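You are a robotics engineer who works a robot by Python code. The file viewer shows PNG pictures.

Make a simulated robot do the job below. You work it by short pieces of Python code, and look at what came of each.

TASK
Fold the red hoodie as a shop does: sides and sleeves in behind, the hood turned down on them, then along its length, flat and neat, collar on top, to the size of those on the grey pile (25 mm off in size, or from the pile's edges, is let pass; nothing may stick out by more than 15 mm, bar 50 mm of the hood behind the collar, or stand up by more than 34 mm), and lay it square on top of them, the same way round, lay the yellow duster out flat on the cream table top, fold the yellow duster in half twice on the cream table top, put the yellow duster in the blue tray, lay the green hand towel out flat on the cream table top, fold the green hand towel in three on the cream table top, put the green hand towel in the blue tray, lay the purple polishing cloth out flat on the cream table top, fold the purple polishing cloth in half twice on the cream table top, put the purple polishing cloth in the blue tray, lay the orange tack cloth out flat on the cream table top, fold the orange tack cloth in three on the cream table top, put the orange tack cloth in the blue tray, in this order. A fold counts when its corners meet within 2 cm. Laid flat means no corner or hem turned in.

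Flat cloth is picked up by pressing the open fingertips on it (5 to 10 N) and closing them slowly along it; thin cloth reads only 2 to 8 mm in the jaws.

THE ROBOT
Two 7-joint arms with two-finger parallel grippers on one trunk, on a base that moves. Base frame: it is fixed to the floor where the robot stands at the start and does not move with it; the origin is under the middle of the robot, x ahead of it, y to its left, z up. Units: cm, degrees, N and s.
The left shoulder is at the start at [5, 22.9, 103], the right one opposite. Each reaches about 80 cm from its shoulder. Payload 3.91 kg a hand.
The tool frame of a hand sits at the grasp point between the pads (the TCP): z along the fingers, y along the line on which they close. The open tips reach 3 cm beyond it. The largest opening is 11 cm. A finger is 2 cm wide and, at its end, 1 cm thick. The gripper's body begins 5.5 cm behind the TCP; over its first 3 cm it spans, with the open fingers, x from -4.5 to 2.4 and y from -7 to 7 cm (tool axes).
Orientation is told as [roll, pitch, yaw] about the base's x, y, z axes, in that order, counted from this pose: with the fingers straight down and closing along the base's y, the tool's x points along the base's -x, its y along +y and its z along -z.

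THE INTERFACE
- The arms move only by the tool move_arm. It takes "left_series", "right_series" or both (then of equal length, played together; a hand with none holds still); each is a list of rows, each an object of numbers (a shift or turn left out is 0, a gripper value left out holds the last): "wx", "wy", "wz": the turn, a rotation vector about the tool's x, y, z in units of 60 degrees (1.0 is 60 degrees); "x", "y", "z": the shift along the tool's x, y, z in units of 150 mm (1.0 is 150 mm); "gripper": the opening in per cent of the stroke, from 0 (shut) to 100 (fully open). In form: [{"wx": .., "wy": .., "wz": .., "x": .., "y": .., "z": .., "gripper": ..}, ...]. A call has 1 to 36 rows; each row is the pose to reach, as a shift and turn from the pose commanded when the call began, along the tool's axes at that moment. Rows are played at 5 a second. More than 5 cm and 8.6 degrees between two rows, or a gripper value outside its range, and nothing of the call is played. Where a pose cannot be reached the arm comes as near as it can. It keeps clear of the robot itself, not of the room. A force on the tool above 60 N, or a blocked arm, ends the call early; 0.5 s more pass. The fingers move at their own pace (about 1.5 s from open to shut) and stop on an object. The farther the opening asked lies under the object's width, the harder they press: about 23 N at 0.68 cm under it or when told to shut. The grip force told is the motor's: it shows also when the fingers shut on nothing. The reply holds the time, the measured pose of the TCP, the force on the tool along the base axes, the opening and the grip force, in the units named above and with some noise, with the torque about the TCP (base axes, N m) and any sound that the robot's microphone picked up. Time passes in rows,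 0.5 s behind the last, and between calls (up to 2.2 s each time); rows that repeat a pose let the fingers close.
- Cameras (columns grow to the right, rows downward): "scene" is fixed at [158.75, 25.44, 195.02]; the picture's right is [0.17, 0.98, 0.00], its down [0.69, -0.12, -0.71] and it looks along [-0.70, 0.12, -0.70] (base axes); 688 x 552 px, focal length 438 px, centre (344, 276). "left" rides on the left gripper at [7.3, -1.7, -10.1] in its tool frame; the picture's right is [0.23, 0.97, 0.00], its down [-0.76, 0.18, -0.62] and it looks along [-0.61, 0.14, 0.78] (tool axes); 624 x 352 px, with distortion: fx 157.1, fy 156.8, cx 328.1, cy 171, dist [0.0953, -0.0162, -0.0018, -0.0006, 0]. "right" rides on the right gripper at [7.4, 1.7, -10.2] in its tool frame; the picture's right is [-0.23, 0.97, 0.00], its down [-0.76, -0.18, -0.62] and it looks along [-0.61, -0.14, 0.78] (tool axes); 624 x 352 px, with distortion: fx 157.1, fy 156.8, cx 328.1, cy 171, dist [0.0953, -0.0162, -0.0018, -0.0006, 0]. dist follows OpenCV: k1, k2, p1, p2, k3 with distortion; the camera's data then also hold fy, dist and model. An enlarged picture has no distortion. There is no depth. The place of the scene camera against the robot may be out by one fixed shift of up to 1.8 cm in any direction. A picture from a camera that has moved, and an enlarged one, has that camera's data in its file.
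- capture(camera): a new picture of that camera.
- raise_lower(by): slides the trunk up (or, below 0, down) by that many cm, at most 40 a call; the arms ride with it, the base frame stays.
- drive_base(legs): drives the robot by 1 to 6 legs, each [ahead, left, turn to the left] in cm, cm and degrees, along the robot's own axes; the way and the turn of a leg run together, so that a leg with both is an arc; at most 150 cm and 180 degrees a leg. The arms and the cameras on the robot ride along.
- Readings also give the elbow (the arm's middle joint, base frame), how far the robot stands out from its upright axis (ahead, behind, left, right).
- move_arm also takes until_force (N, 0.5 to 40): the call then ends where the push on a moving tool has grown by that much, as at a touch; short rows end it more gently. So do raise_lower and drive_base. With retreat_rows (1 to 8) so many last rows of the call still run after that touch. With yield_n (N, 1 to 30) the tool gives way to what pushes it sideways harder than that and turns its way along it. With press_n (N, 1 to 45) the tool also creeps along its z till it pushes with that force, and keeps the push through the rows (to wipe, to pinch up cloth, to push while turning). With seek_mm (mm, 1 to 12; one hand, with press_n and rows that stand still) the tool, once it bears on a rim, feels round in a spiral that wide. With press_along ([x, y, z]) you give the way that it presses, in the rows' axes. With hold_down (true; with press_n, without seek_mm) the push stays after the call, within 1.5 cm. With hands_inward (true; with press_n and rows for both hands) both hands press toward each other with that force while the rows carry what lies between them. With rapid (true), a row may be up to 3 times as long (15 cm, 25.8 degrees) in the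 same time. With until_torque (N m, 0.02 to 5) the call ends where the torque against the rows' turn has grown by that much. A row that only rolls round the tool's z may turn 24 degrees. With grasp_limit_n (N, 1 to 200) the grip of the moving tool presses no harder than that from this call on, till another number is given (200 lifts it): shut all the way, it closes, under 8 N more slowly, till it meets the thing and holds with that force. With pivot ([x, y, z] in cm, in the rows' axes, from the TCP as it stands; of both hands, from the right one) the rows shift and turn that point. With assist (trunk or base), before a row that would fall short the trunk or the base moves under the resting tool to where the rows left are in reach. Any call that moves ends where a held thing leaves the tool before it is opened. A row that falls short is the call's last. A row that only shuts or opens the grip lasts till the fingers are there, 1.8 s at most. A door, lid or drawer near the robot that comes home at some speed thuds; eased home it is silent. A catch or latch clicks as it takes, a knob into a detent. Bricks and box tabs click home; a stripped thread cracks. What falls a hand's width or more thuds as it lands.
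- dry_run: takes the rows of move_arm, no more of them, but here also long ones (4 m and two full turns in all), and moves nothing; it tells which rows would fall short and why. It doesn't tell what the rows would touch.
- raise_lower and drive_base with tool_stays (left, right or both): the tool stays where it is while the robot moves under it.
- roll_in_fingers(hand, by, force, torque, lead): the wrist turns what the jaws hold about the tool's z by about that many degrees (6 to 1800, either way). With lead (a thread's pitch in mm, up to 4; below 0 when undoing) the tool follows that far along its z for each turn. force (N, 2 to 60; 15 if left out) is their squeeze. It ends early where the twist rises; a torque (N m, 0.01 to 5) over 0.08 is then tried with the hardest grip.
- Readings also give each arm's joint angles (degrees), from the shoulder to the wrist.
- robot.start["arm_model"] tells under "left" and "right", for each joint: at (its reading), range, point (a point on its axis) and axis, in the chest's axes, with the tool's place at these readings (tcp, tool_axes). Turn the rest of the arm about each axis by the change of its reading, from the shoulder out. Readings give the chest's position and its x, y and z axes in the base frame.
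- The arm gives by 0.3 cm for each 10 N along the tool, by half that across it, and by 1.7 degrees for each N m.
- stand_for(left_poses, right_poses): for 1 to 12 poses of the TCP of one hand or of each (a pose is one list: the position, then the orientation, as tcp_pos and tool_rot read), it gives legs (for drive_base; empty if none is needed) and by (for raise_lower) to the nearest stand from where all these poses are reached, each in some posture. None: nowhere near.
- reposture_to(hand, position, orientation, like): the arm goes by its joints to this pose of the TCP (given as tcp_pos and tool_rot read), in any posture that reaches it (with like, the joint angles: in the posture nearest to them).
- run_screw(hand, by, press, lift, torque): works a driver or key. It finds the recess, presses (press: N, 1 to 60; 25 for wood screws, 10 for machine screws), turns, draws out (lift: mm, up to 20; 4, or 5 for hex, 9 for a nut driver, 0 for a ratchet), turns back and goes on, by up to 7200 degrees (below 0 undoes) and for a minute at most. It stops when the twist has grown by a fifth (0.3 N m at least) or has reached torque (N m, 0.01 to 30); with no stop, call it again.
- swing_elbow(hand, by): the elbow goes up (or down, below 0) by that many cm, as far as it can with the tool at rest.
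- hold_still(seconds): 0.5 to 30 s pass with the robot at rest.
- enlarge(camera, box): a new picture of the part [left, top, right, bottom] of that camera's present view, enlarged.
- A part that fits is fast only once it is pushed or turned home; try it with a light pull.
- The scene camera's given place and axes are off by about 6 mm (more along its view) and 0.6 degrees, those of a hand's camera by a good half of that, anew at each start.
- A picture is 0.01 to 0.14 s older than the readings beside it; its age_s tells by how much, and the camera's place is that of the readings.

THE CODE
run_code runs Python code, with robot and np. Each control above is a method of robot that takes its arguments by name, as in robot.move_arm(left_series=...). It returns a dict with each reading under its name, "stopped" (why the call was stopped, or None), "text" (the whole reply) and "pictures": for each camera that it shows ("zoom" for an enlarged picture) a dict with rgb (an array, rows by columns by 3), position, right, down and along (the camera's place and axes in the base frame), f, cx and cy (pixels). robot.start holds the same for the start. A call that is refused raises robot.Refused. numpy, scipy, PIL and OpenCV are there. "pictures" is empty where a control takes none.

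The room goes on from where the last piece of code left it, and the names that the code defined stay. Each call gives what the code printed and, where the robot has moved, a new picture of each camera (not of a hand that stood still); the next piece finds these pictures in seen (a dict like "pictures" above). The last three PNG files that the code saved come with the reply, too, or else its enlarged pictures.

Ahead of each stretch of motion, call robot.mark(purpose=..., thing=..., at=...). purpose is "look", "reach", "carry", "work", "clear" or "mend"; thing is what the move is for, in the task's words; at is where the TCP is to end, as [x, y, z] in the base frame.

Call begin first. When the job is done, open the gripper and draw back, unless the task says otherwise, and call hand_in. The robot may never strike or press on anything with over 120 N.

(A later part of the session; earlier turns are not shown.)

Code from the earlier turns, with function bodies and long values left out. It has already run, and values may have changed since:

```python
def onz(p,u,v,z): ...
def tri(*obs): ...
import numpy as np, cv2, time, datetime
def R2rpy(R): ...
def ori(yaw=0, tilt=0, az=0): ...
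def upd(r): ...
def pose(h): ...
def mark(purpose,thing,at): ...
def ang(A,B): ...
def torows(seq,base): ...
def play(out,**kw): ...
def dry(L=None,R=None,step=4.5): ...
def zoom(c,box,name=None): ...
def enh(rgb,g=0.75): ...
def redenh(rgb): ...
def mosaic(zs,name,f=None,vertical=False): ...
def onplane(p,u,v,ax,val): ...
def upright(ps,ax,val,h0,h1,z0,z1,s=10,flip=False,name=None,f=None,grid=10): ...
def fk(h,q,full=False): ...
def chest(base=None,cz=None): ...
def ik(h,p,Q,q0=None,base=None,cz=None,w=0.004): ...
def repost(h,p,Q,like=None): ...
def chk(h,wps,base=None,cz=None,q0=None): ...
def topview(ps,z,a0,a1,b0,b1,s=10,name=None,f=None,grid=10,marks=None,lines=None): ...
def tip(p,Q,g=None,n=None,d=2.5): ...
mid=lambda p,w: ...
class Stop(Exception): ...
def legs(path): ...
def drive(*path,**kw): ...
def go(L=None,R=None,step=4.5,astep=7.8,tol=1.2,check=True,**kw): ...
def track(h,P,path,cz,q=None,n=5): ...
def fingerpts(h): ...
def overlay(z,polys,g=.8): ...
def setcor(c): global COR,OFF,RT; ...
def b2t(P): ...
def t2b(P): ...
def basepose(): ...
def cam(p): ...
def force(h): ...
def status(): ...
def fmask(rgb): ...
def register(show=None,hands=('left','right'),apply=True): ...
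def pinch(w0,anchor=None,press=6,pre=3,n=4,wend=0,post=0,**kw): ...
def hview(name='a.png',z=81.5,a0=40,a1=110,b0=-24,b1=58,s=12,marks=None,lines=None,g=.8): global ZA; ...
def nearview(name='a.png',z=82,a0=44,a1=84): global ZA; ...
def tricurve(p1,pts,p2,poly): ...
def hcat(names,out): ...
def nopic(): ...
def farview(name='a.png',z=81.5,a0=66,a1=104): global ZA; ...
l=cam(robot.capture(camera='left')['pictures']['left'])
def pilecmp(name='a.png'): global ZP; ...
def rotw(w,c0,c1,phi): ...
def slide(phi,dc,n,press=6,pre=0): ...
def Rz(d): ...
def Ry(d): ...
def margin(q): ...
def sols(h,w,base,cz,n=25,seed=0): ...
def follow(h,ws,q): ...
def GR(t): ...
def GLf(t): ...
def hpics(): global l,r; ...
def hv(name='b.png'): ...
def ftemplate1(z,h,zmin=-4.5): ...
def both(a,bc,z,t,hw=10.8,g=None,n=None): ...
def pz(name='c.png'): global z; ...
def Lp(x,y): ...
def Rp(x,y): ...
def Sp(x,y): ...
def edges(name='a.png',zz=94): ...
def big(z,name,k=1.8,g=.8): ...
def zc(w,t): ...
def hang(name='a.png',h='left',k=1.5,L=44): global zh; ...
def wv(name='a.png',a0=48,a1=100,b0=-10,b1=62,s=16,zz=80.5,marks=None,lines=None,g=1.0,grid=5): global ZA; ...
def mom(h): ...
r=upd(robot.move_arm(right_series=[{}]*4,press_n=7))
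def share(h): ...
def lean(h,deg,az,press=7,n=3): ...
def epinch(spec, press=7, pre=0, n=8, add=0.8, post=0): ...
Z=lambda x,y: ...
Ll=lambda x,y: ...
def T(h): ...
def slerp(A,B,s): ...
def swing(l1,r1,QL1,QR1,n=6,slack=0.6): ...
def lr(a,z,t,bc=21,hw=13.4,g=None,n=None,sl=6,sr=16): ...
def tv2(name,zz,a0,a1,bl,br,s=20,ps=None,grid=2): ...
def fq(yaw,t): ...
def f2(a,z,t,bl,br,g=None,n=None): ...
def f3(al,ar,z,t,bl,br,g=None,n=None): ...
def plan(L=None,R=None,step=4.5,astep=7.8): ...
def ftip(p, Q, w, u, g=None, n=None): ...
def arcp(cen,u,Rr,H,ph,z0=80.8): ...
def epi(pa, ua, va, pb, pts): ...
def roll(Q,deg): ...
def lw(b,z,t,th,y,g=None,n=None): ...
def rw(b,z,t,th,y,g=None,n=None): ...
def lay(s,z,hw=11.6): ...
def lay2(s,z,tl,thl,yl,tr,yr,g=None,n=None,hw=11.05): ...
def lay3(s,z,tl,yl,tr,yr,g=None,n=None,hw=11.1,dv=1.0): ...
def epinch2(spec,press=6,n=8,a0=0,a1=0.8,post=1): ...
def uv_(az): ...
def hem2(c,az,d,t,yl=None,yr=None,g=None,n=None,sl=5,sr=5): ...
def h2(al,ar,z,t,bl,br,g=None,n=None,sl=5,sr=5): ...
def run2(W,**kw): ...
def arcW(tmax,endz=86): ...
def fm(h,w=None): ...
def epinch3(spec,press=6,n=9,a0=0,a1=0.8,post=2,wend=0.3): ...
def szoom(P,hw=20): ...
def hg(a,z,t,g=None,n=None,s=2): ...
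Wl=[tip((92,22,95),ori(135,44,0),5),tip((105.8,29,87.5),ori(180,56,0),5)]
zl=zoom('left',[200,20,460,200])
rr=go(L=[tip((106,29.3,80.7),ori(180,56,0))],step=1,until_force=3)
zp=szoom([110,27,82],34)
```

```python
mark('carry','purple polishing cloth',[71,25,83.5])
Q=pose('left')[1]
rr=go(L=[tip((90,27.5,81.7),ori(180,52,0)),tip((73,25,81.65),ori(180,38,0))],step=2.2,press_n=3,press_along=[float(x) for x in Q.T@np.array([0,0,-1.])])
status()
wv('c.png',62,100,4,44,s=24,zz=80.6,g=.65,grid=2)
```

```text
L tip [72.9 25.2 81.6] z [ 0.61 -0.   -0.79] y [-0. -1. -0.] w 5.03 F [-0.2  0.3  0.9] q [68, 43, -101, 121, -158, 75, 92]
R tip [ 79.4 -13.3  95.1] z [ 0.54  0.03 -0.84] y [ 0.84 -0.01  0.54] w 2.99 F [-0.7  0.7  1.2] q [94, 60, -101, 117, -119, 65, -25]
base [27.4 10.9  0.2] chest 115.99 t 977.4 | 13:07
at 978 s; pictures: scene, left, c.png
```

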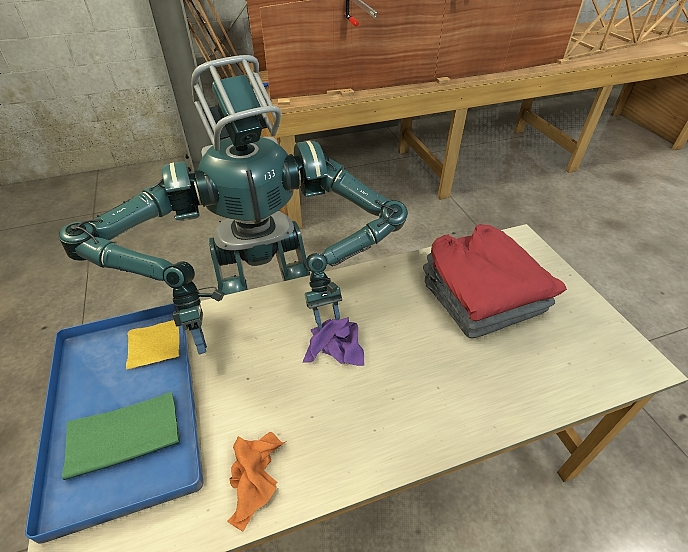

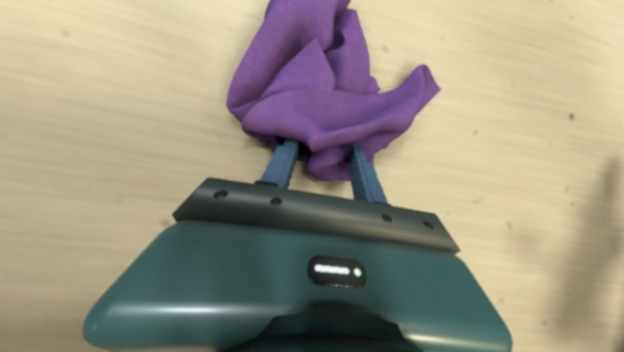

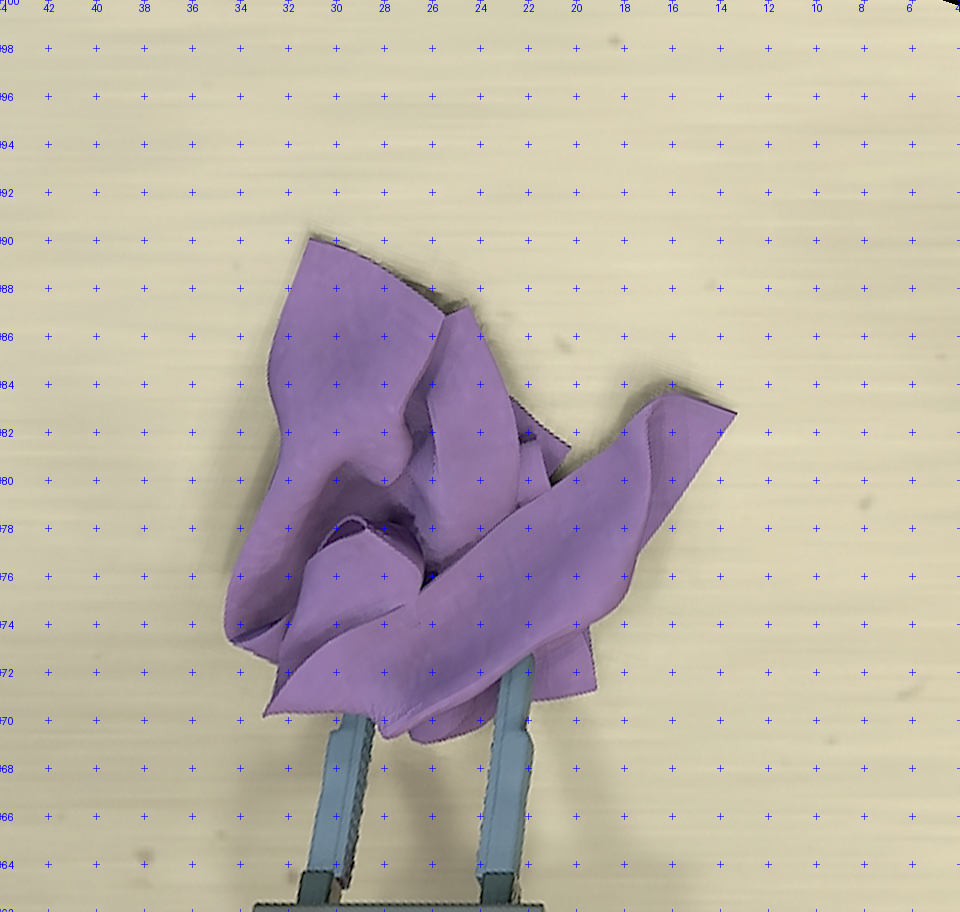

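```python
hpics()
zp=szoom([79,24,82],30);big(zp,'a.png',1.8,.6)
zl=zoom('left',[215,0,455,190]);big(zl,'b.png',2,.6)
zr=zoom('right',[200,0,460,120]);big(zr,'c.png',1.6,.6)
```

```text
at 978 s; pictures: a.png, b.png, c.png
```

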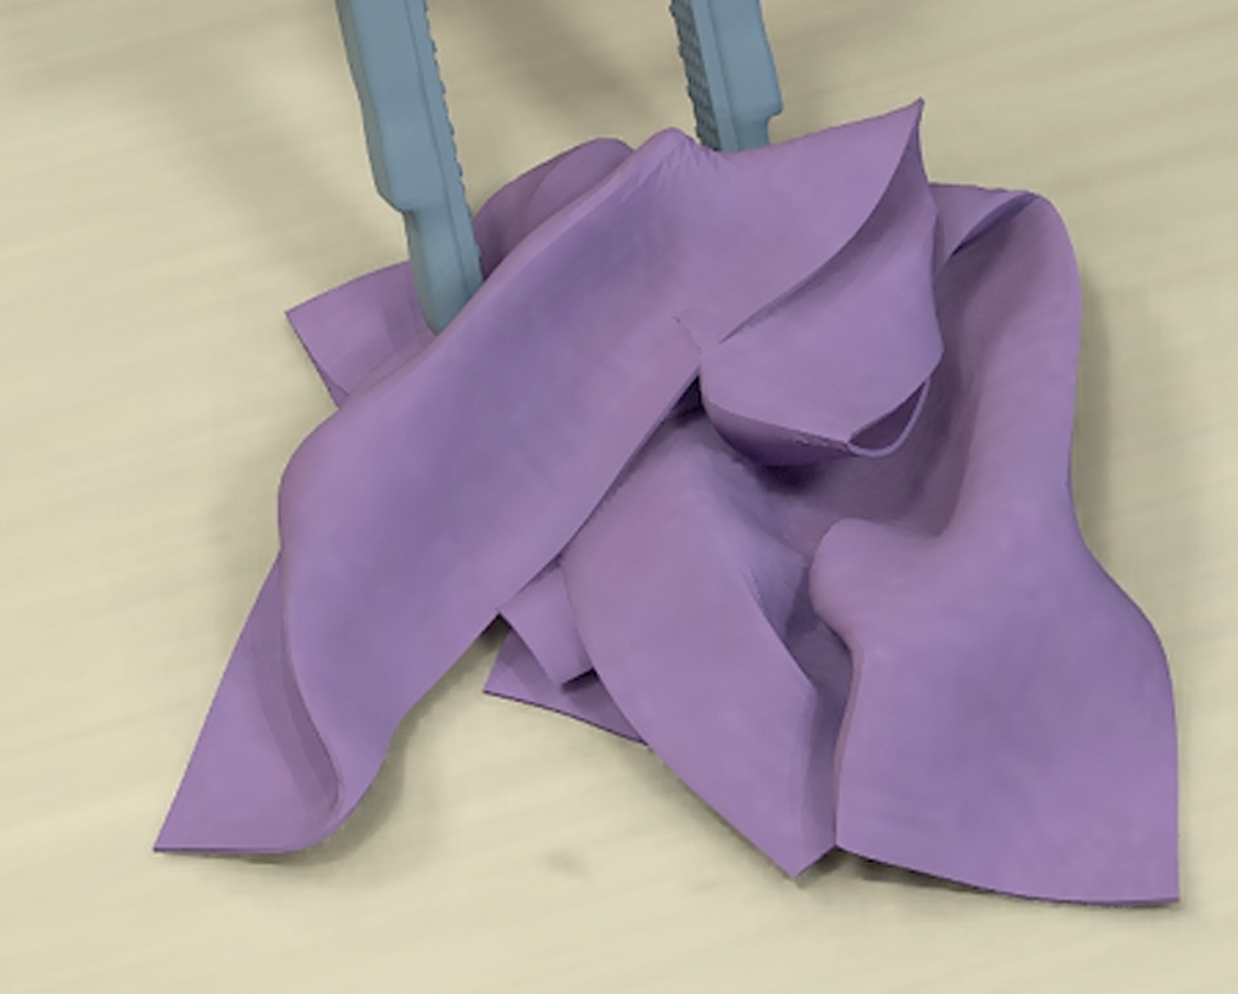

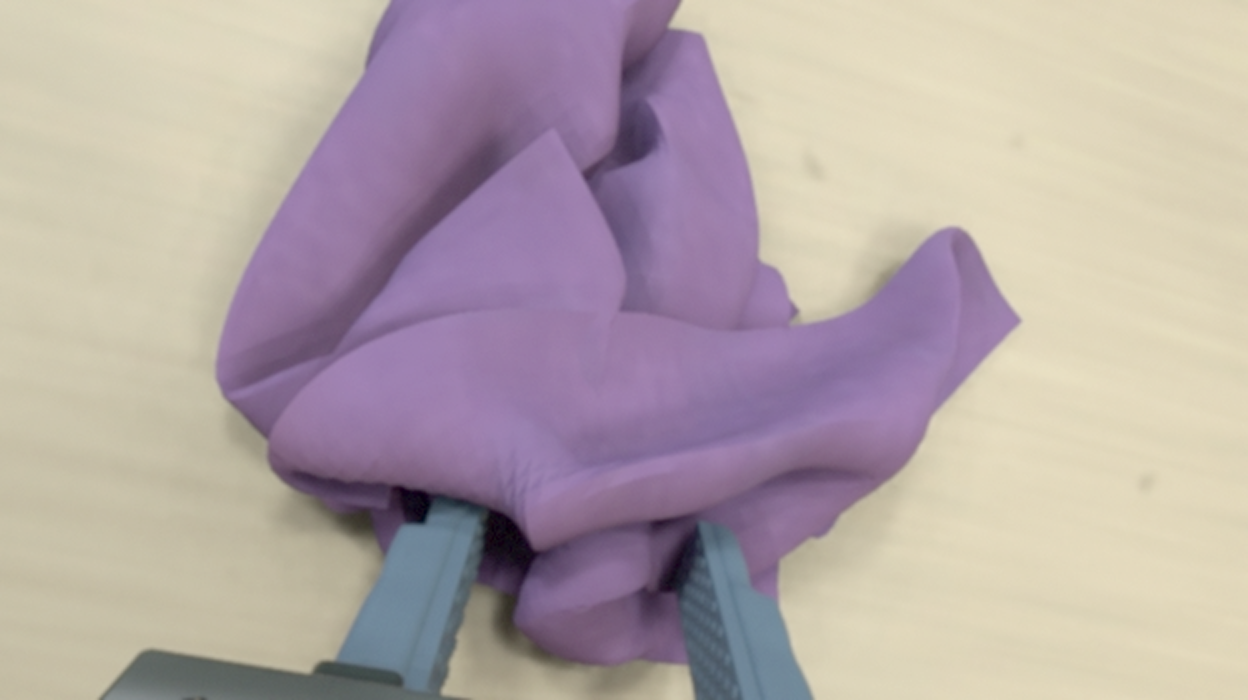

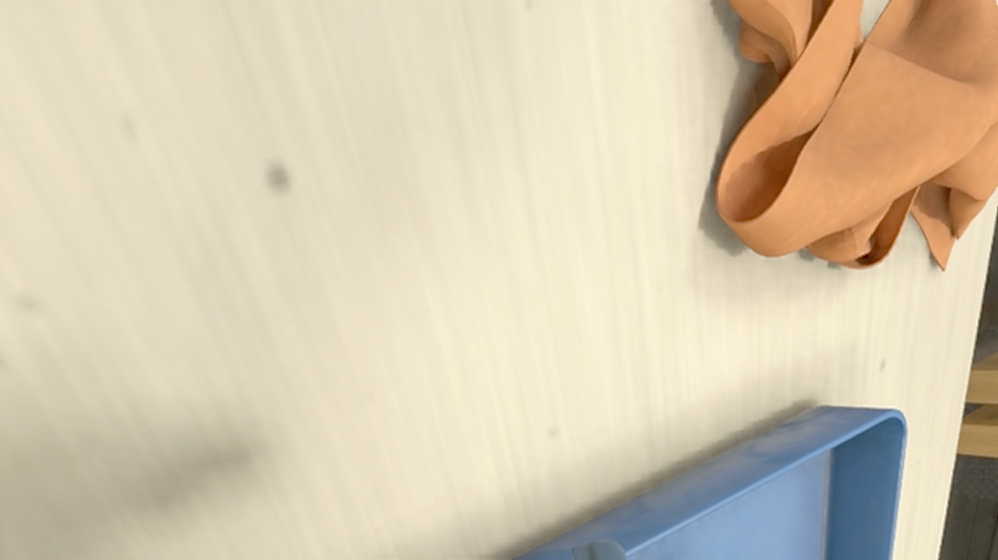

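```python
A_,e=tri((zp,155/1.8,850/1.8),(zl,1021/2,321/2));print('A',A_,e)
B_,e=tri((zp,850/1.8,440/1.8),(zl,555/2,130/2));print('B',B_,e)
print('B2',tri((zp,940/1.8,350/1.8),(zl,555/2,130/2)))
print('B3',tri((zp,925/1.8,380/1.8),(zl,555/2,130/2)))
print('E',tri((zp,485/1.8,690/1.8),(zl,798/2,312/2)))
print('D',onz(zp,1180/1.8,902/1.8,80.5))
z2=szoom(B_+[-1.5,0,0],10);big(z2,'a.png',1.6,.55)
z3=zoom('left',[270,25,350,110]);big(z3,'b.png',1.6,.55)
```

```text
A [81.96672453 13.46933761 79.32603829] [0.01, 0.01]
B [80.29243113 27.73920706 83.75958508] [0.27, 0.27]
B2 (array([79.66981098, 28.69865522, 84.95604821]), [1.32, 1.32])
B3 (array([79.94052069, 28.51939282, 84.51791478]), [1.11, 1.11])
E (array([80.51679899, 20.39585153, 79.40973438]), [0.07, 0.07])
D [90.11644365 31.15034388 80.5       ]
at 978 s; pictures: a.png, b.png
```

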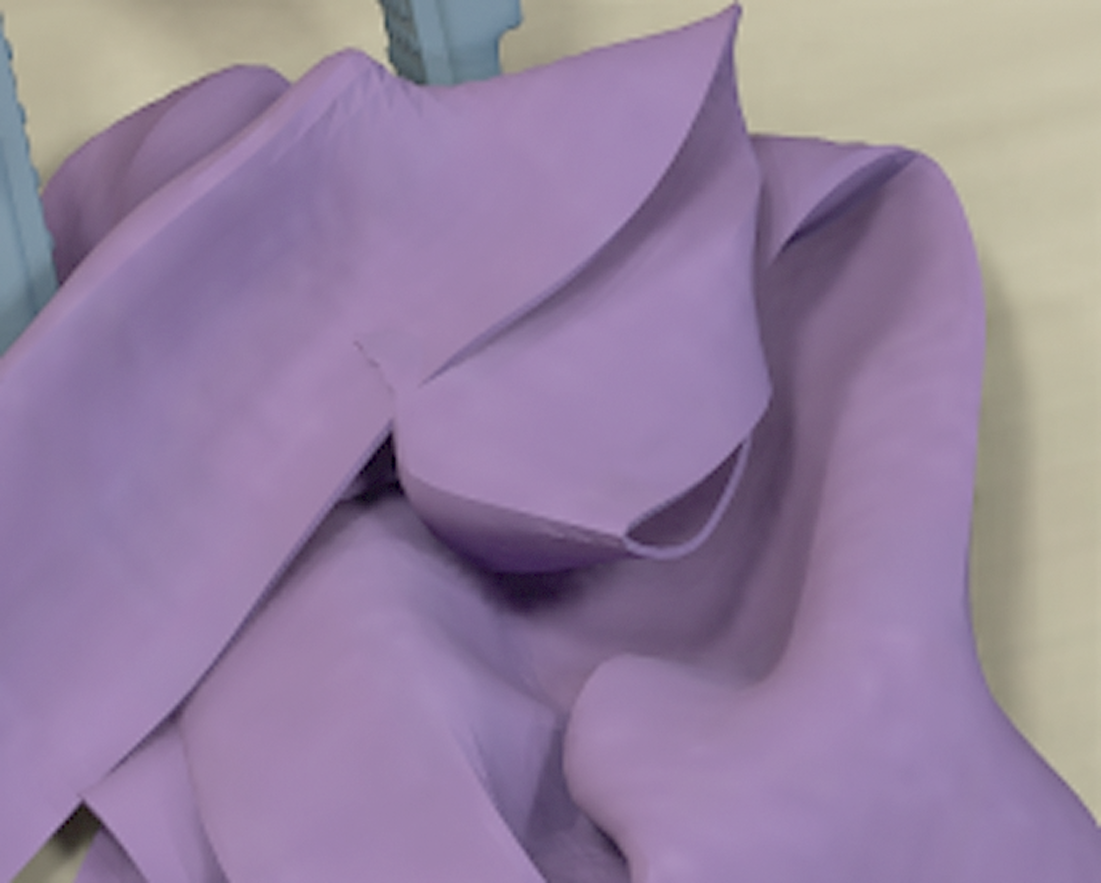

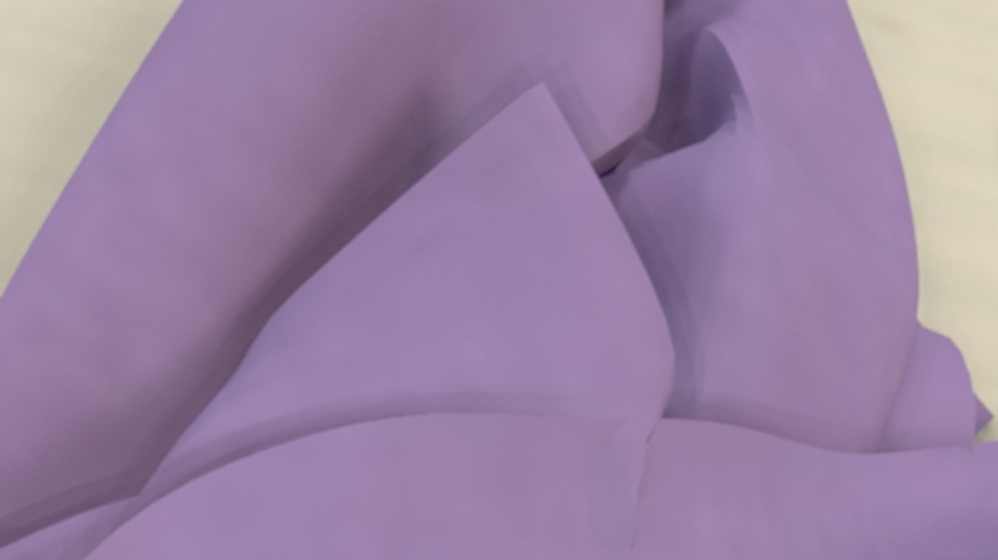

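```python
A=np.array([82.9,13.3,80.3]);uA=np.array([-0.32,0.947,0]);azA=108.6
w=4.0;bite=2.4
cA=A+uA*(bite-w/2)
QA=ori(-161.4,1.5,azA)
p,Q=pose('left')
Lw=[(p-4*Q[:,2],Q,None),tip((69,36,98),ori(180,38,-30),5)]
Rw=[tip((80,-4,94),ori(-110,20,0),w),tip((cA[0],cA[1],87),QA,w),tip((cA[0],cA[1],83),QA,w)]
print(dry(L=Lw+[Lw[-1]],R=Rw)['text'])
chk('right',Rw)
mark('reach','purple polishing cloth',cA+[0,0,3])
go(L=Lw,R=Rw)
status();hpics()
topview([r],80.4,76,90,6,22,s=55,name='a.png',grid=1,f=lambda x:enh(x,.65),marks=None)
big(szoom(A,16),'b.png',1.4,.65)
print(np.round(fm('right'),1))
```

```text
dry 12 rows: every row is in reach
every row is in reach
r [79. -4. 96.] [  93   39  -97  104 -107   76   -2] err 0.0 elbow [ 58. -30. 117.]
r [83. 14. 89.] [ 82  -1 -91  52 -94  83  34] err 0.0 elbow [ 63.  -9. 112.]
r [83. 14. 85.] [ 78  -2 -93  48 -96  80  33] err 0.0 elbow [ 63.  -9. 110.]
L tip [69.3 36.  98.2] z [ 0.53 -0.31 -0.79] y [-0.09 -0.95  0.31] w 5.03 F [ 0.2  0.1 -0.4] q [84, 85, -86, 136, -107, 54, 56]
R tip [82.8 13.7 82.9] z [-0.01  0.02 -1.  ] y [ 0.32 -0.95 -0.03] w 3.98 F [-0.4  1.4 -0.4] q [78, -3, -92, 47, -97, 80, 32]
base [27.4 10.9  0.2] chest 115.99 t 980.5 | 13:08
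[[82.2 15.6 82.4]
 [83.4 11.8 82.3]]
at 980 s; pictures: scene, right, left, a.png, b.png
```

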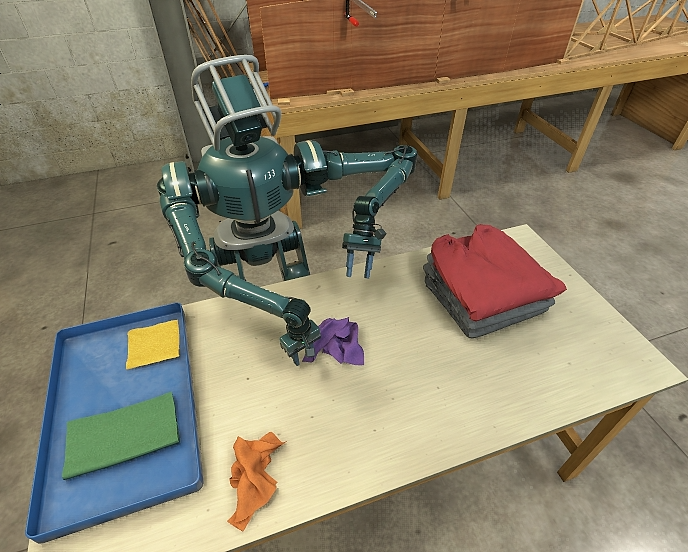

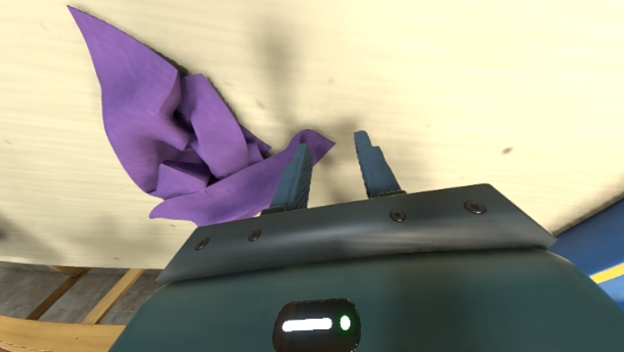

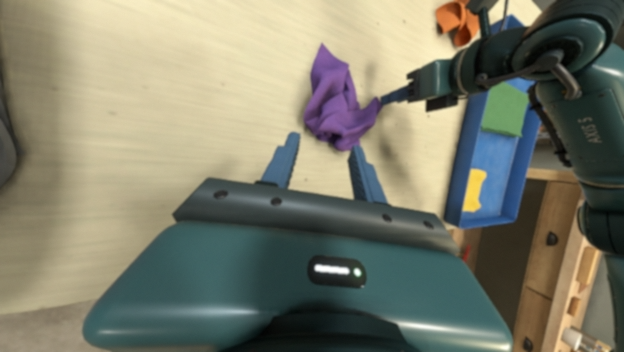

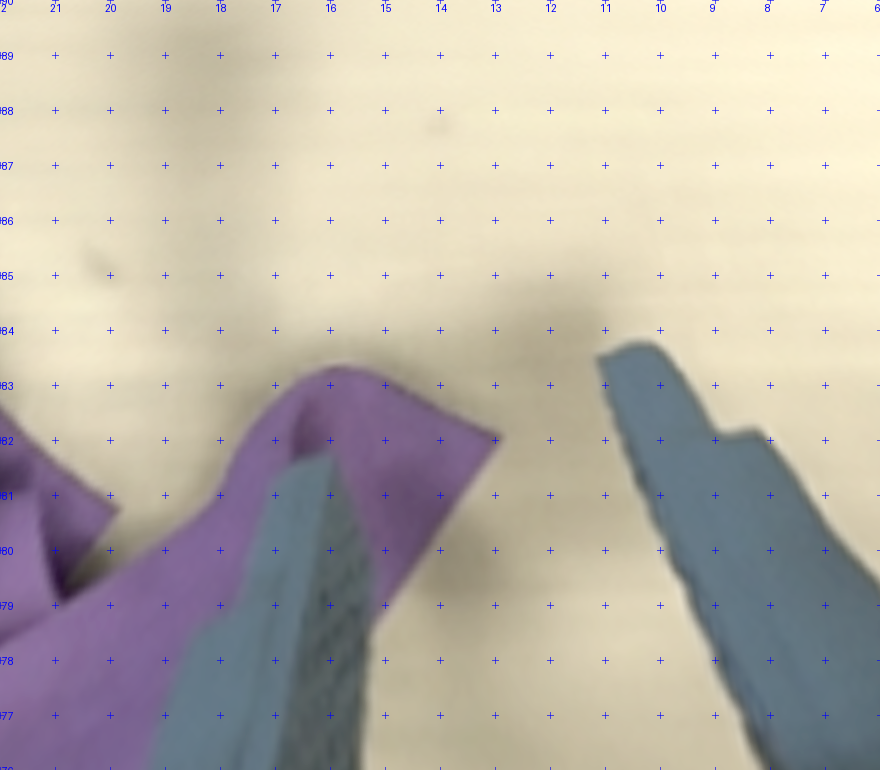

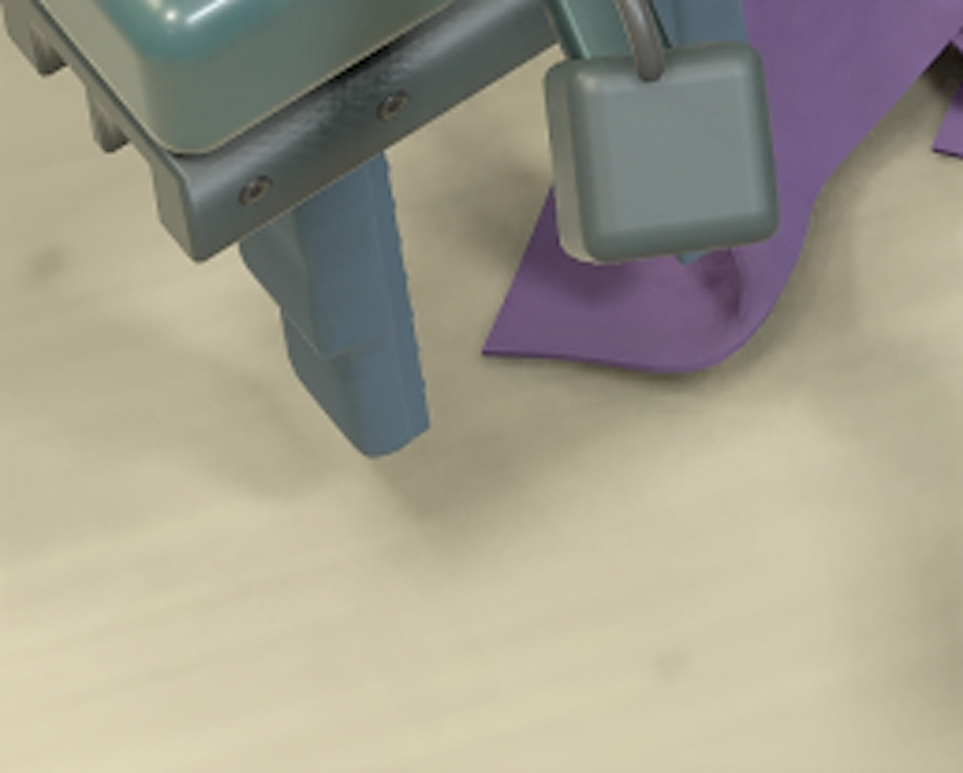

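```python
cA=np.array([81.9,13.35,0])
go(R=[tip((cA[0],cA[1],80.9),QA,w)],step=1.2)
upd(robot.move_arm(right_series=[{}]*4,press_n=6))
print(share('right'),T('right'))
epinch3({'right':(w,uA)},press=6,n=9,a0=0,a1=0.8,post=2,wend=0.2)
status();hpics()
big(zoom('right',[270,90,400,190]),'a.png',1.6,.65)
```

```text
(array([-0.08,  2.59,  0.08]), 6.8) [81.73329572 13.54124112 80.65124882]
L tip [69.2 36.  98.3] z [ 0.53 -0.31 -0.79] y [-0.09 -0.95  0.31] w 5.03 F [-0.1 -0.6 -0.4] q [84, 85, -86, 136, -107, 54, 56]
R tip [81.2 15.3 80.7] z [-0.    0.04 -1.  ] y [ 0.32 -0.95 -0.04] w 0.02 F [ 0.8 -1.4  6.3] q [75, -4, -93, 49, -98, 77, 35]
base [27.4 10.9  0.2] chest 115.98 t 984.7 | 13:09
at 985 s; pictures: scene, right, a.png
```

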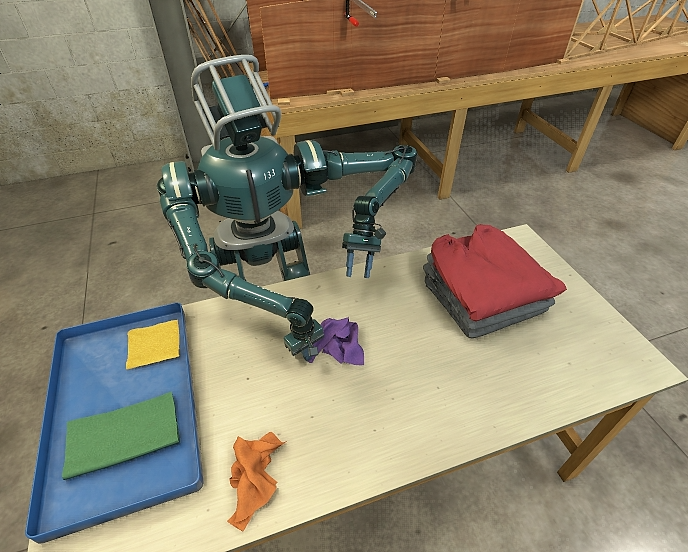

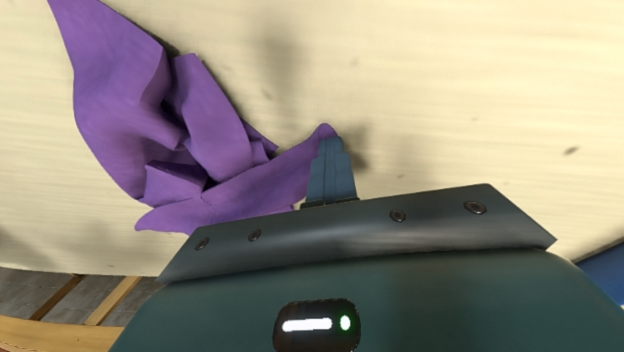

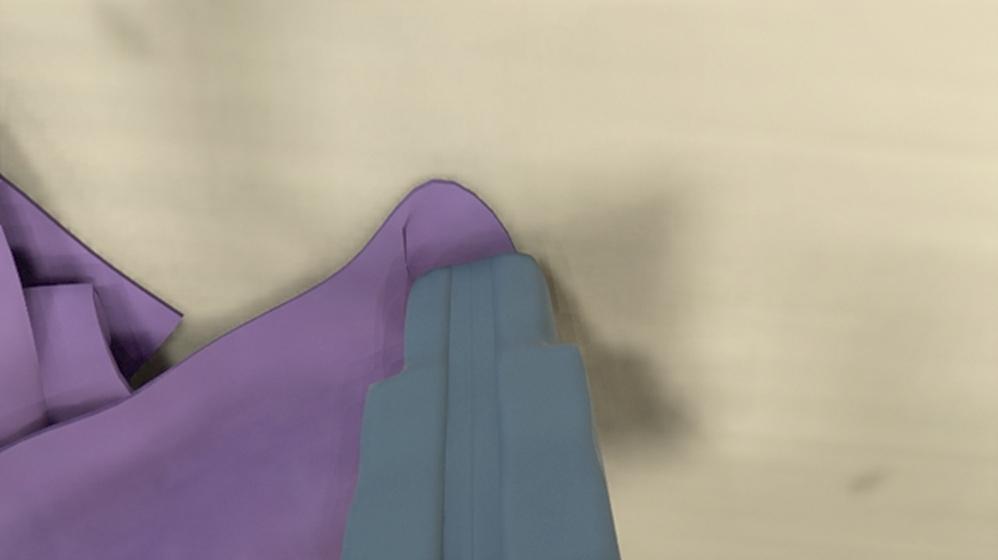

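```python
mark('mend','purple polishing cloth',[81.9,13.2,83.2])
QA=ori(-161.4,3.6,azA)
go(R=[tip((81.3,15.1,81.8),pose('right')[1],None,1),tip((81.9,13.2,81.9),QA,w,4)],step=1.5)
hpics();status()
topview([r],80.4,76,90,6,22,s=55,name='a.png',grid=1,f=lambda x:enh(x,.65),marks=None)
big(zoom('right',[270,90,400,190]),'b.png',1.6,.65)
print(np.round(fm('right'),1))
```

```text
L tip [69.3 36.1 98.3] z [ 0.53 -0.31 -0.79] y [-0.09 -0.95  0.31] w 5.03 F [-0.4 -0.6  0.1] q [84, 85, -86, 136, -107, 54, 56]
R tip [81.8 13.1 81.5] z [-0.03  0.06 -1.  ] y [ 0.32 -0.95 -0.07] w 3.99 F [ 0.4 -0.4  0.2] q [76, 0, -92, 51, -96, 78, 32]
base [27.4 10.9  0.2] chest 115.98 t 986.2 | 13:09
[[81.1 15.  81.2]
 [82.4 11.2 80.9]]
at 986 s; pictures: scene, right, a.png, b.png
```

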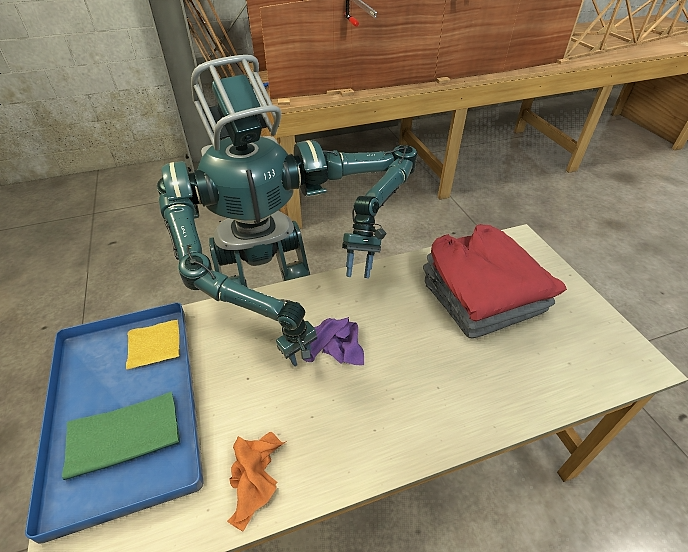

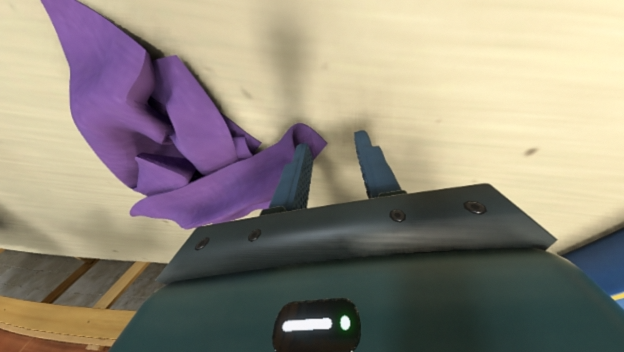

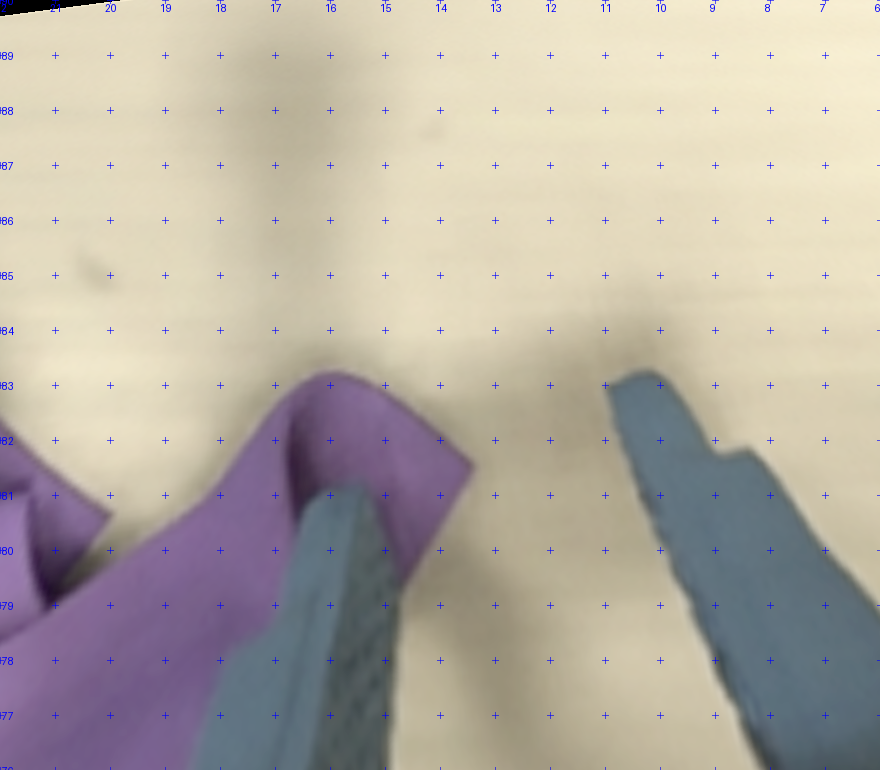

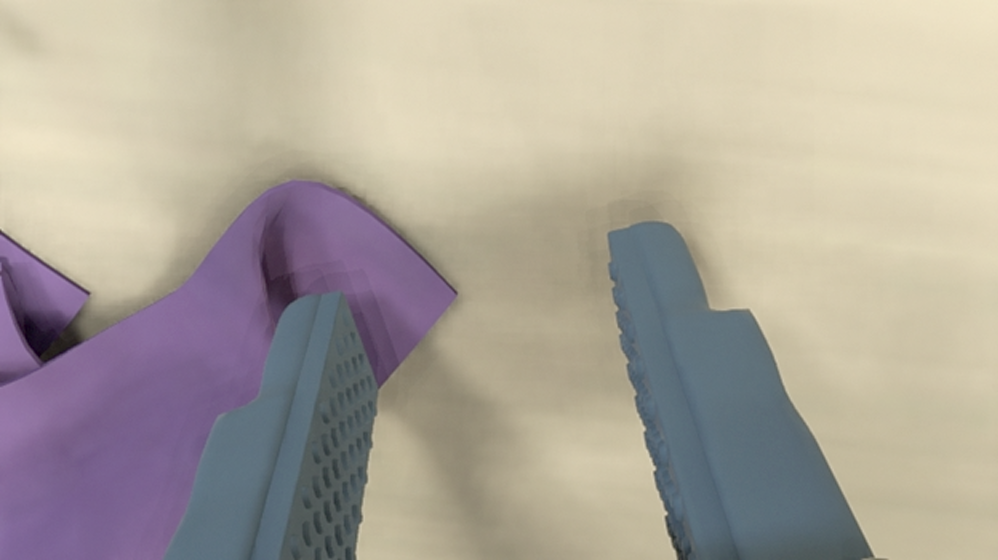

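```python
go(R=[tip((81.85,13.3,81.0),QA,w,2),tip((81.8,13.9,80.9),QA,w,2)],step=1.2)
upd(robot.move_arm(right_series=[{}]*4,press_n=6))
print(share('right'),T('right'));hpics()
big(zoom('right',[270,90,400,190]),'b.png',1.6,.65)
```

```text
(array([ 0.96, -3.11, -0.19]), 5.9) [81.84147429 14.03722969 80.60414926]
at 988 s; pictures: scene, right, b.png
```

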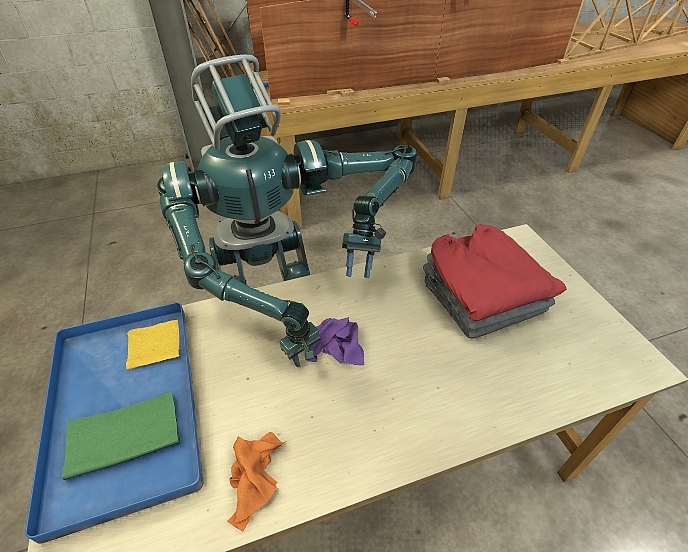

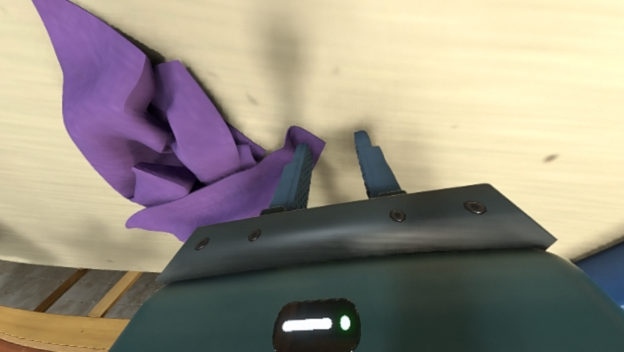

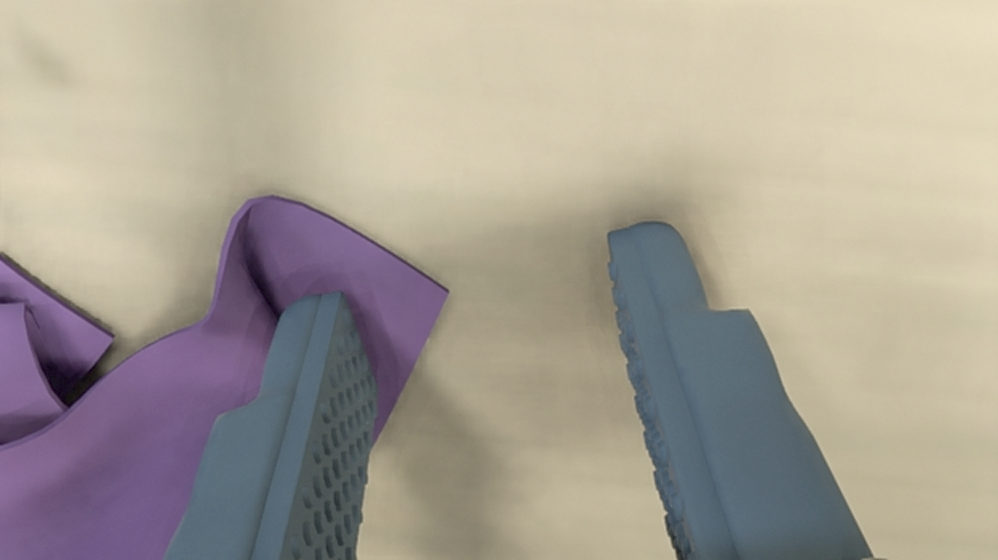

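```python
c1=np.array([81.84,14.04,0])+1.25*uA
go(R=[tip((81.85,14.0,82.6),QA,w,2),tip((c1[0],c1[1],82.8),QA,w,1),tip((c1[0],c1[1],81.0),QA,w,2)],step=1.5)
upd(robot.move_arm(right_series=[{}]*4,press_n=6))
print(share('right'),T('right'));hpics()
big(zoom('right',[270,90,400,190]),'b.png',1.6,.65)
```

```text
(array([-0.07, -0.52, -0.03]), 6.5) [81.29535903 15.28338419 80.634663  ]
at 991 s; pictures: scene, right, b.png
```

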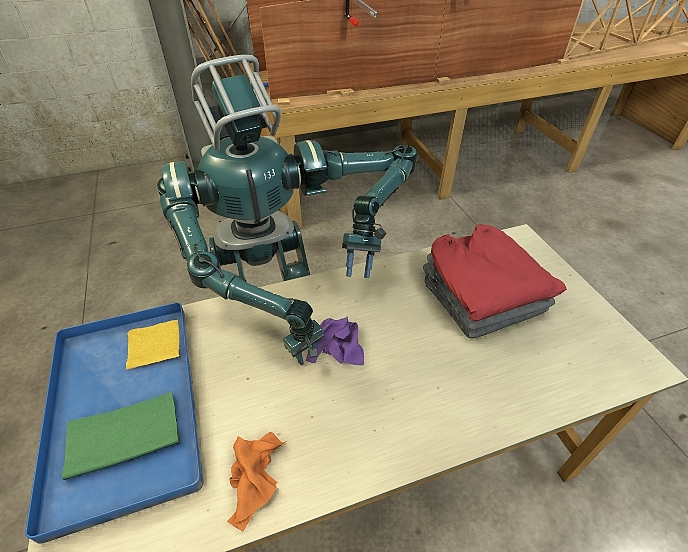

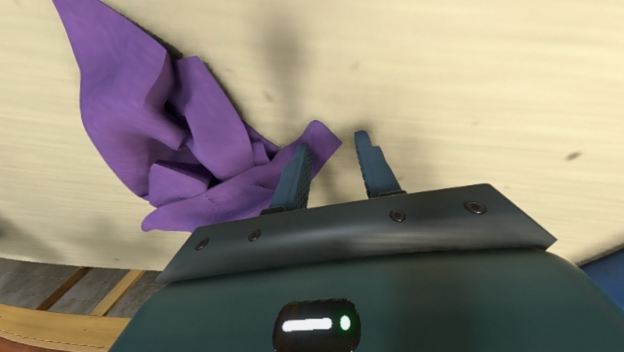

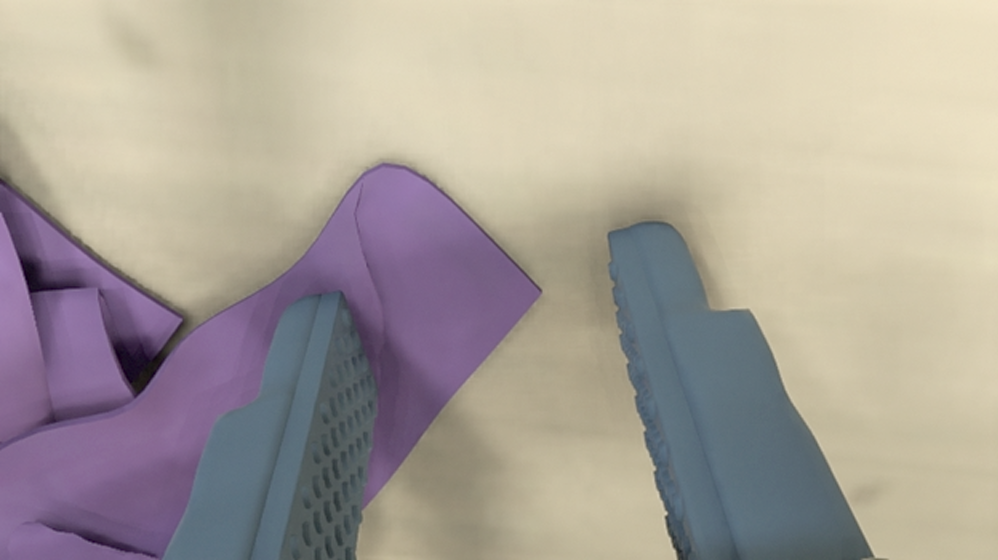

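```python
epinch3({'right':(w,uA)},press=7,n=9,a0=0.5,a1=3.5,post=2,wend=0.3)
status();hpics()
big(zoom('right',[270,90,400,190]),'a.png',1.6,.65)
```

```text
L tip [69.2 36.  98.3] z [ 0.53 -0.31 -0.79] y [-0.09 -0.95  0.31] w 5.03 F [-0.4  0.9 -0.6] q [84, 85, -86, 136, -107, 54, 56]
R tip [80.9 17.  80.7] z [-0.04  0.12 -0.99] y [ 0.31 -0.94 -0.12] w 0.44 F [ 0.5 -0.3  6.3] q [74, -4, -91, 47, -96, 76, 33]
base [27.4 10.9  0.2] chest 115.98 t 993.4 | 13:10
at 993 s; pictures: scene, right, a.png
```

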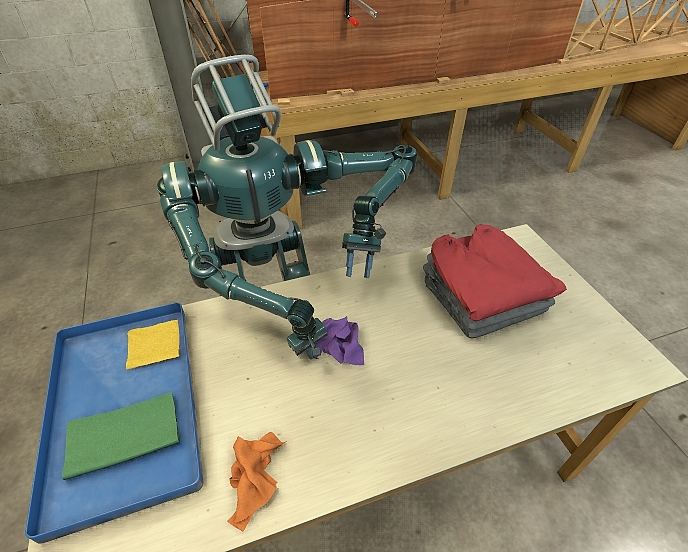

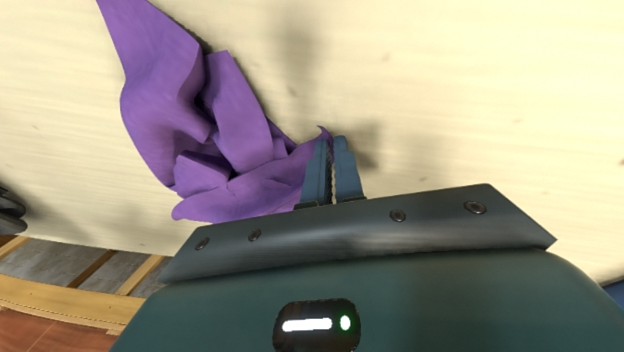

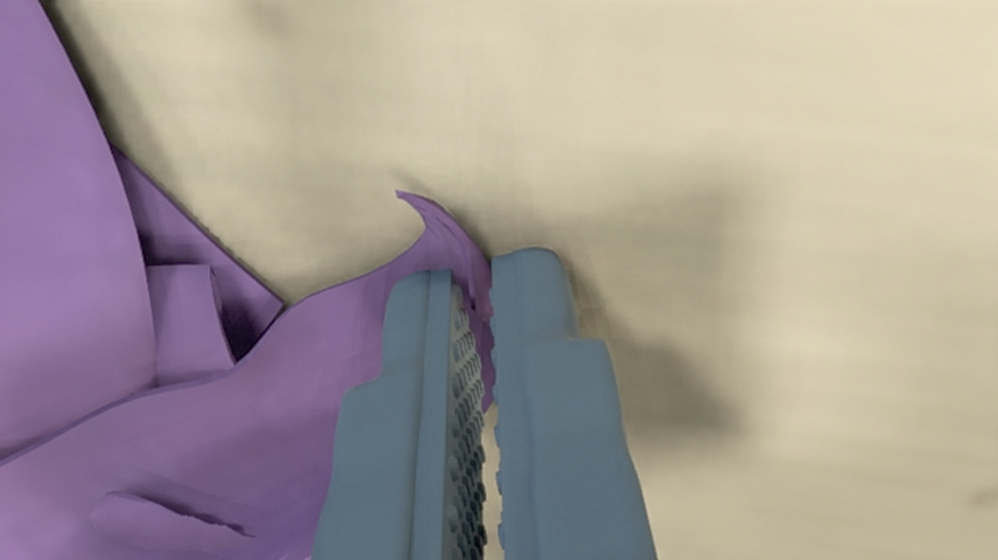

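```python
for z,t,az in [(118,20,30),(122,25,30),(125,30,30),(128,35,30),(125,30,90)]:
    w_=tip((78,16,z),ori(-161,t,az));print(z,t,az,end=' ');chk('right',[w_])
print([ (j['range']) for j in robot.start['arm_model']['right']['joints']] if 'joints' in robot.start['arm_model']['right'] else robot.start['arm_model']['right'].keys())
```

```text
118 20 30 r [ 77.  16. 120.] [109   7 -74  75 -89  97  51] err 0.0 elbow [ 62. -14. 127.]
122 25 30 r [ 77.  15. 124.] [112   8 -72  74 -90  96  51] err 0.0 elbow [ 61. -14. 128.]
125 30 30 r [ 77.  15. 127.] [115   9 -71  75 -91  95  51] err 0.0 elbow [ 61. -15. 129.]
128 35 30 r [ 77.  15. 130.] [117   9 -69  76 -93  93  52] err 0.0 elbow [ 60. -15. 130.]
125 30 90 r [ 78.  15. 127.] [109   7 -63  56 -72  98  41] err 0.0 elbow [ 62. -14. 127.]
dict_keys(['at', 'range', 'point', 'axis', 'slides', 'tcp', 'tool_axes'])
at 993 s; pictures: none, as the robot has not moved
```

```python
print(robot.start['arm_model']['right']['range'])
Rw=[tip((80,18,88),ori(-161,5,100)),tip((78,19,104),ori(-161,10,40)),tip((77,17,124),ori(-161,24,30))]
print(dry(R=Rw)['text'])
mark('work','purple polishing cloth',[76,16,126])
go(R=Rw,step=3.5)
status();hpics();hang('a.png','right',1.6,46)
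big(l,'b.png',1.8,.7)
```

```text
[[-66.0, 170.0], [-23.0, 147.0], [-147.0, 147.0], [2.0, 144.0], [-164.0, 164.0], [-115.0, 115.0], [-172.0, 172.0]]
dry 11 rows: every row is in reach
every row is in reach
L tip [69.3 36.1 98.2] z [ 0.53 -0.31 -0.79] y [-0.09 -0.95  0.31] w 5.03 F [-0.3  0.2  0.4] q [84, 85, -86, 136, -107, 54, 56]
R tip [ 76.9  16.8 123.8] z [ 0.35  0.21 -0.91] y [ 0.34 -0.94 -0.08] w 0.25 F [ 0.1 -0.5 -0.3] q [115, 5, -72, 71, -88, 98, 51]
base [27.4 10.9  0.2] chest 115.98 t 996.7 | 13:11
at 998 s; pictures: scene, right, a.png, b.png
```

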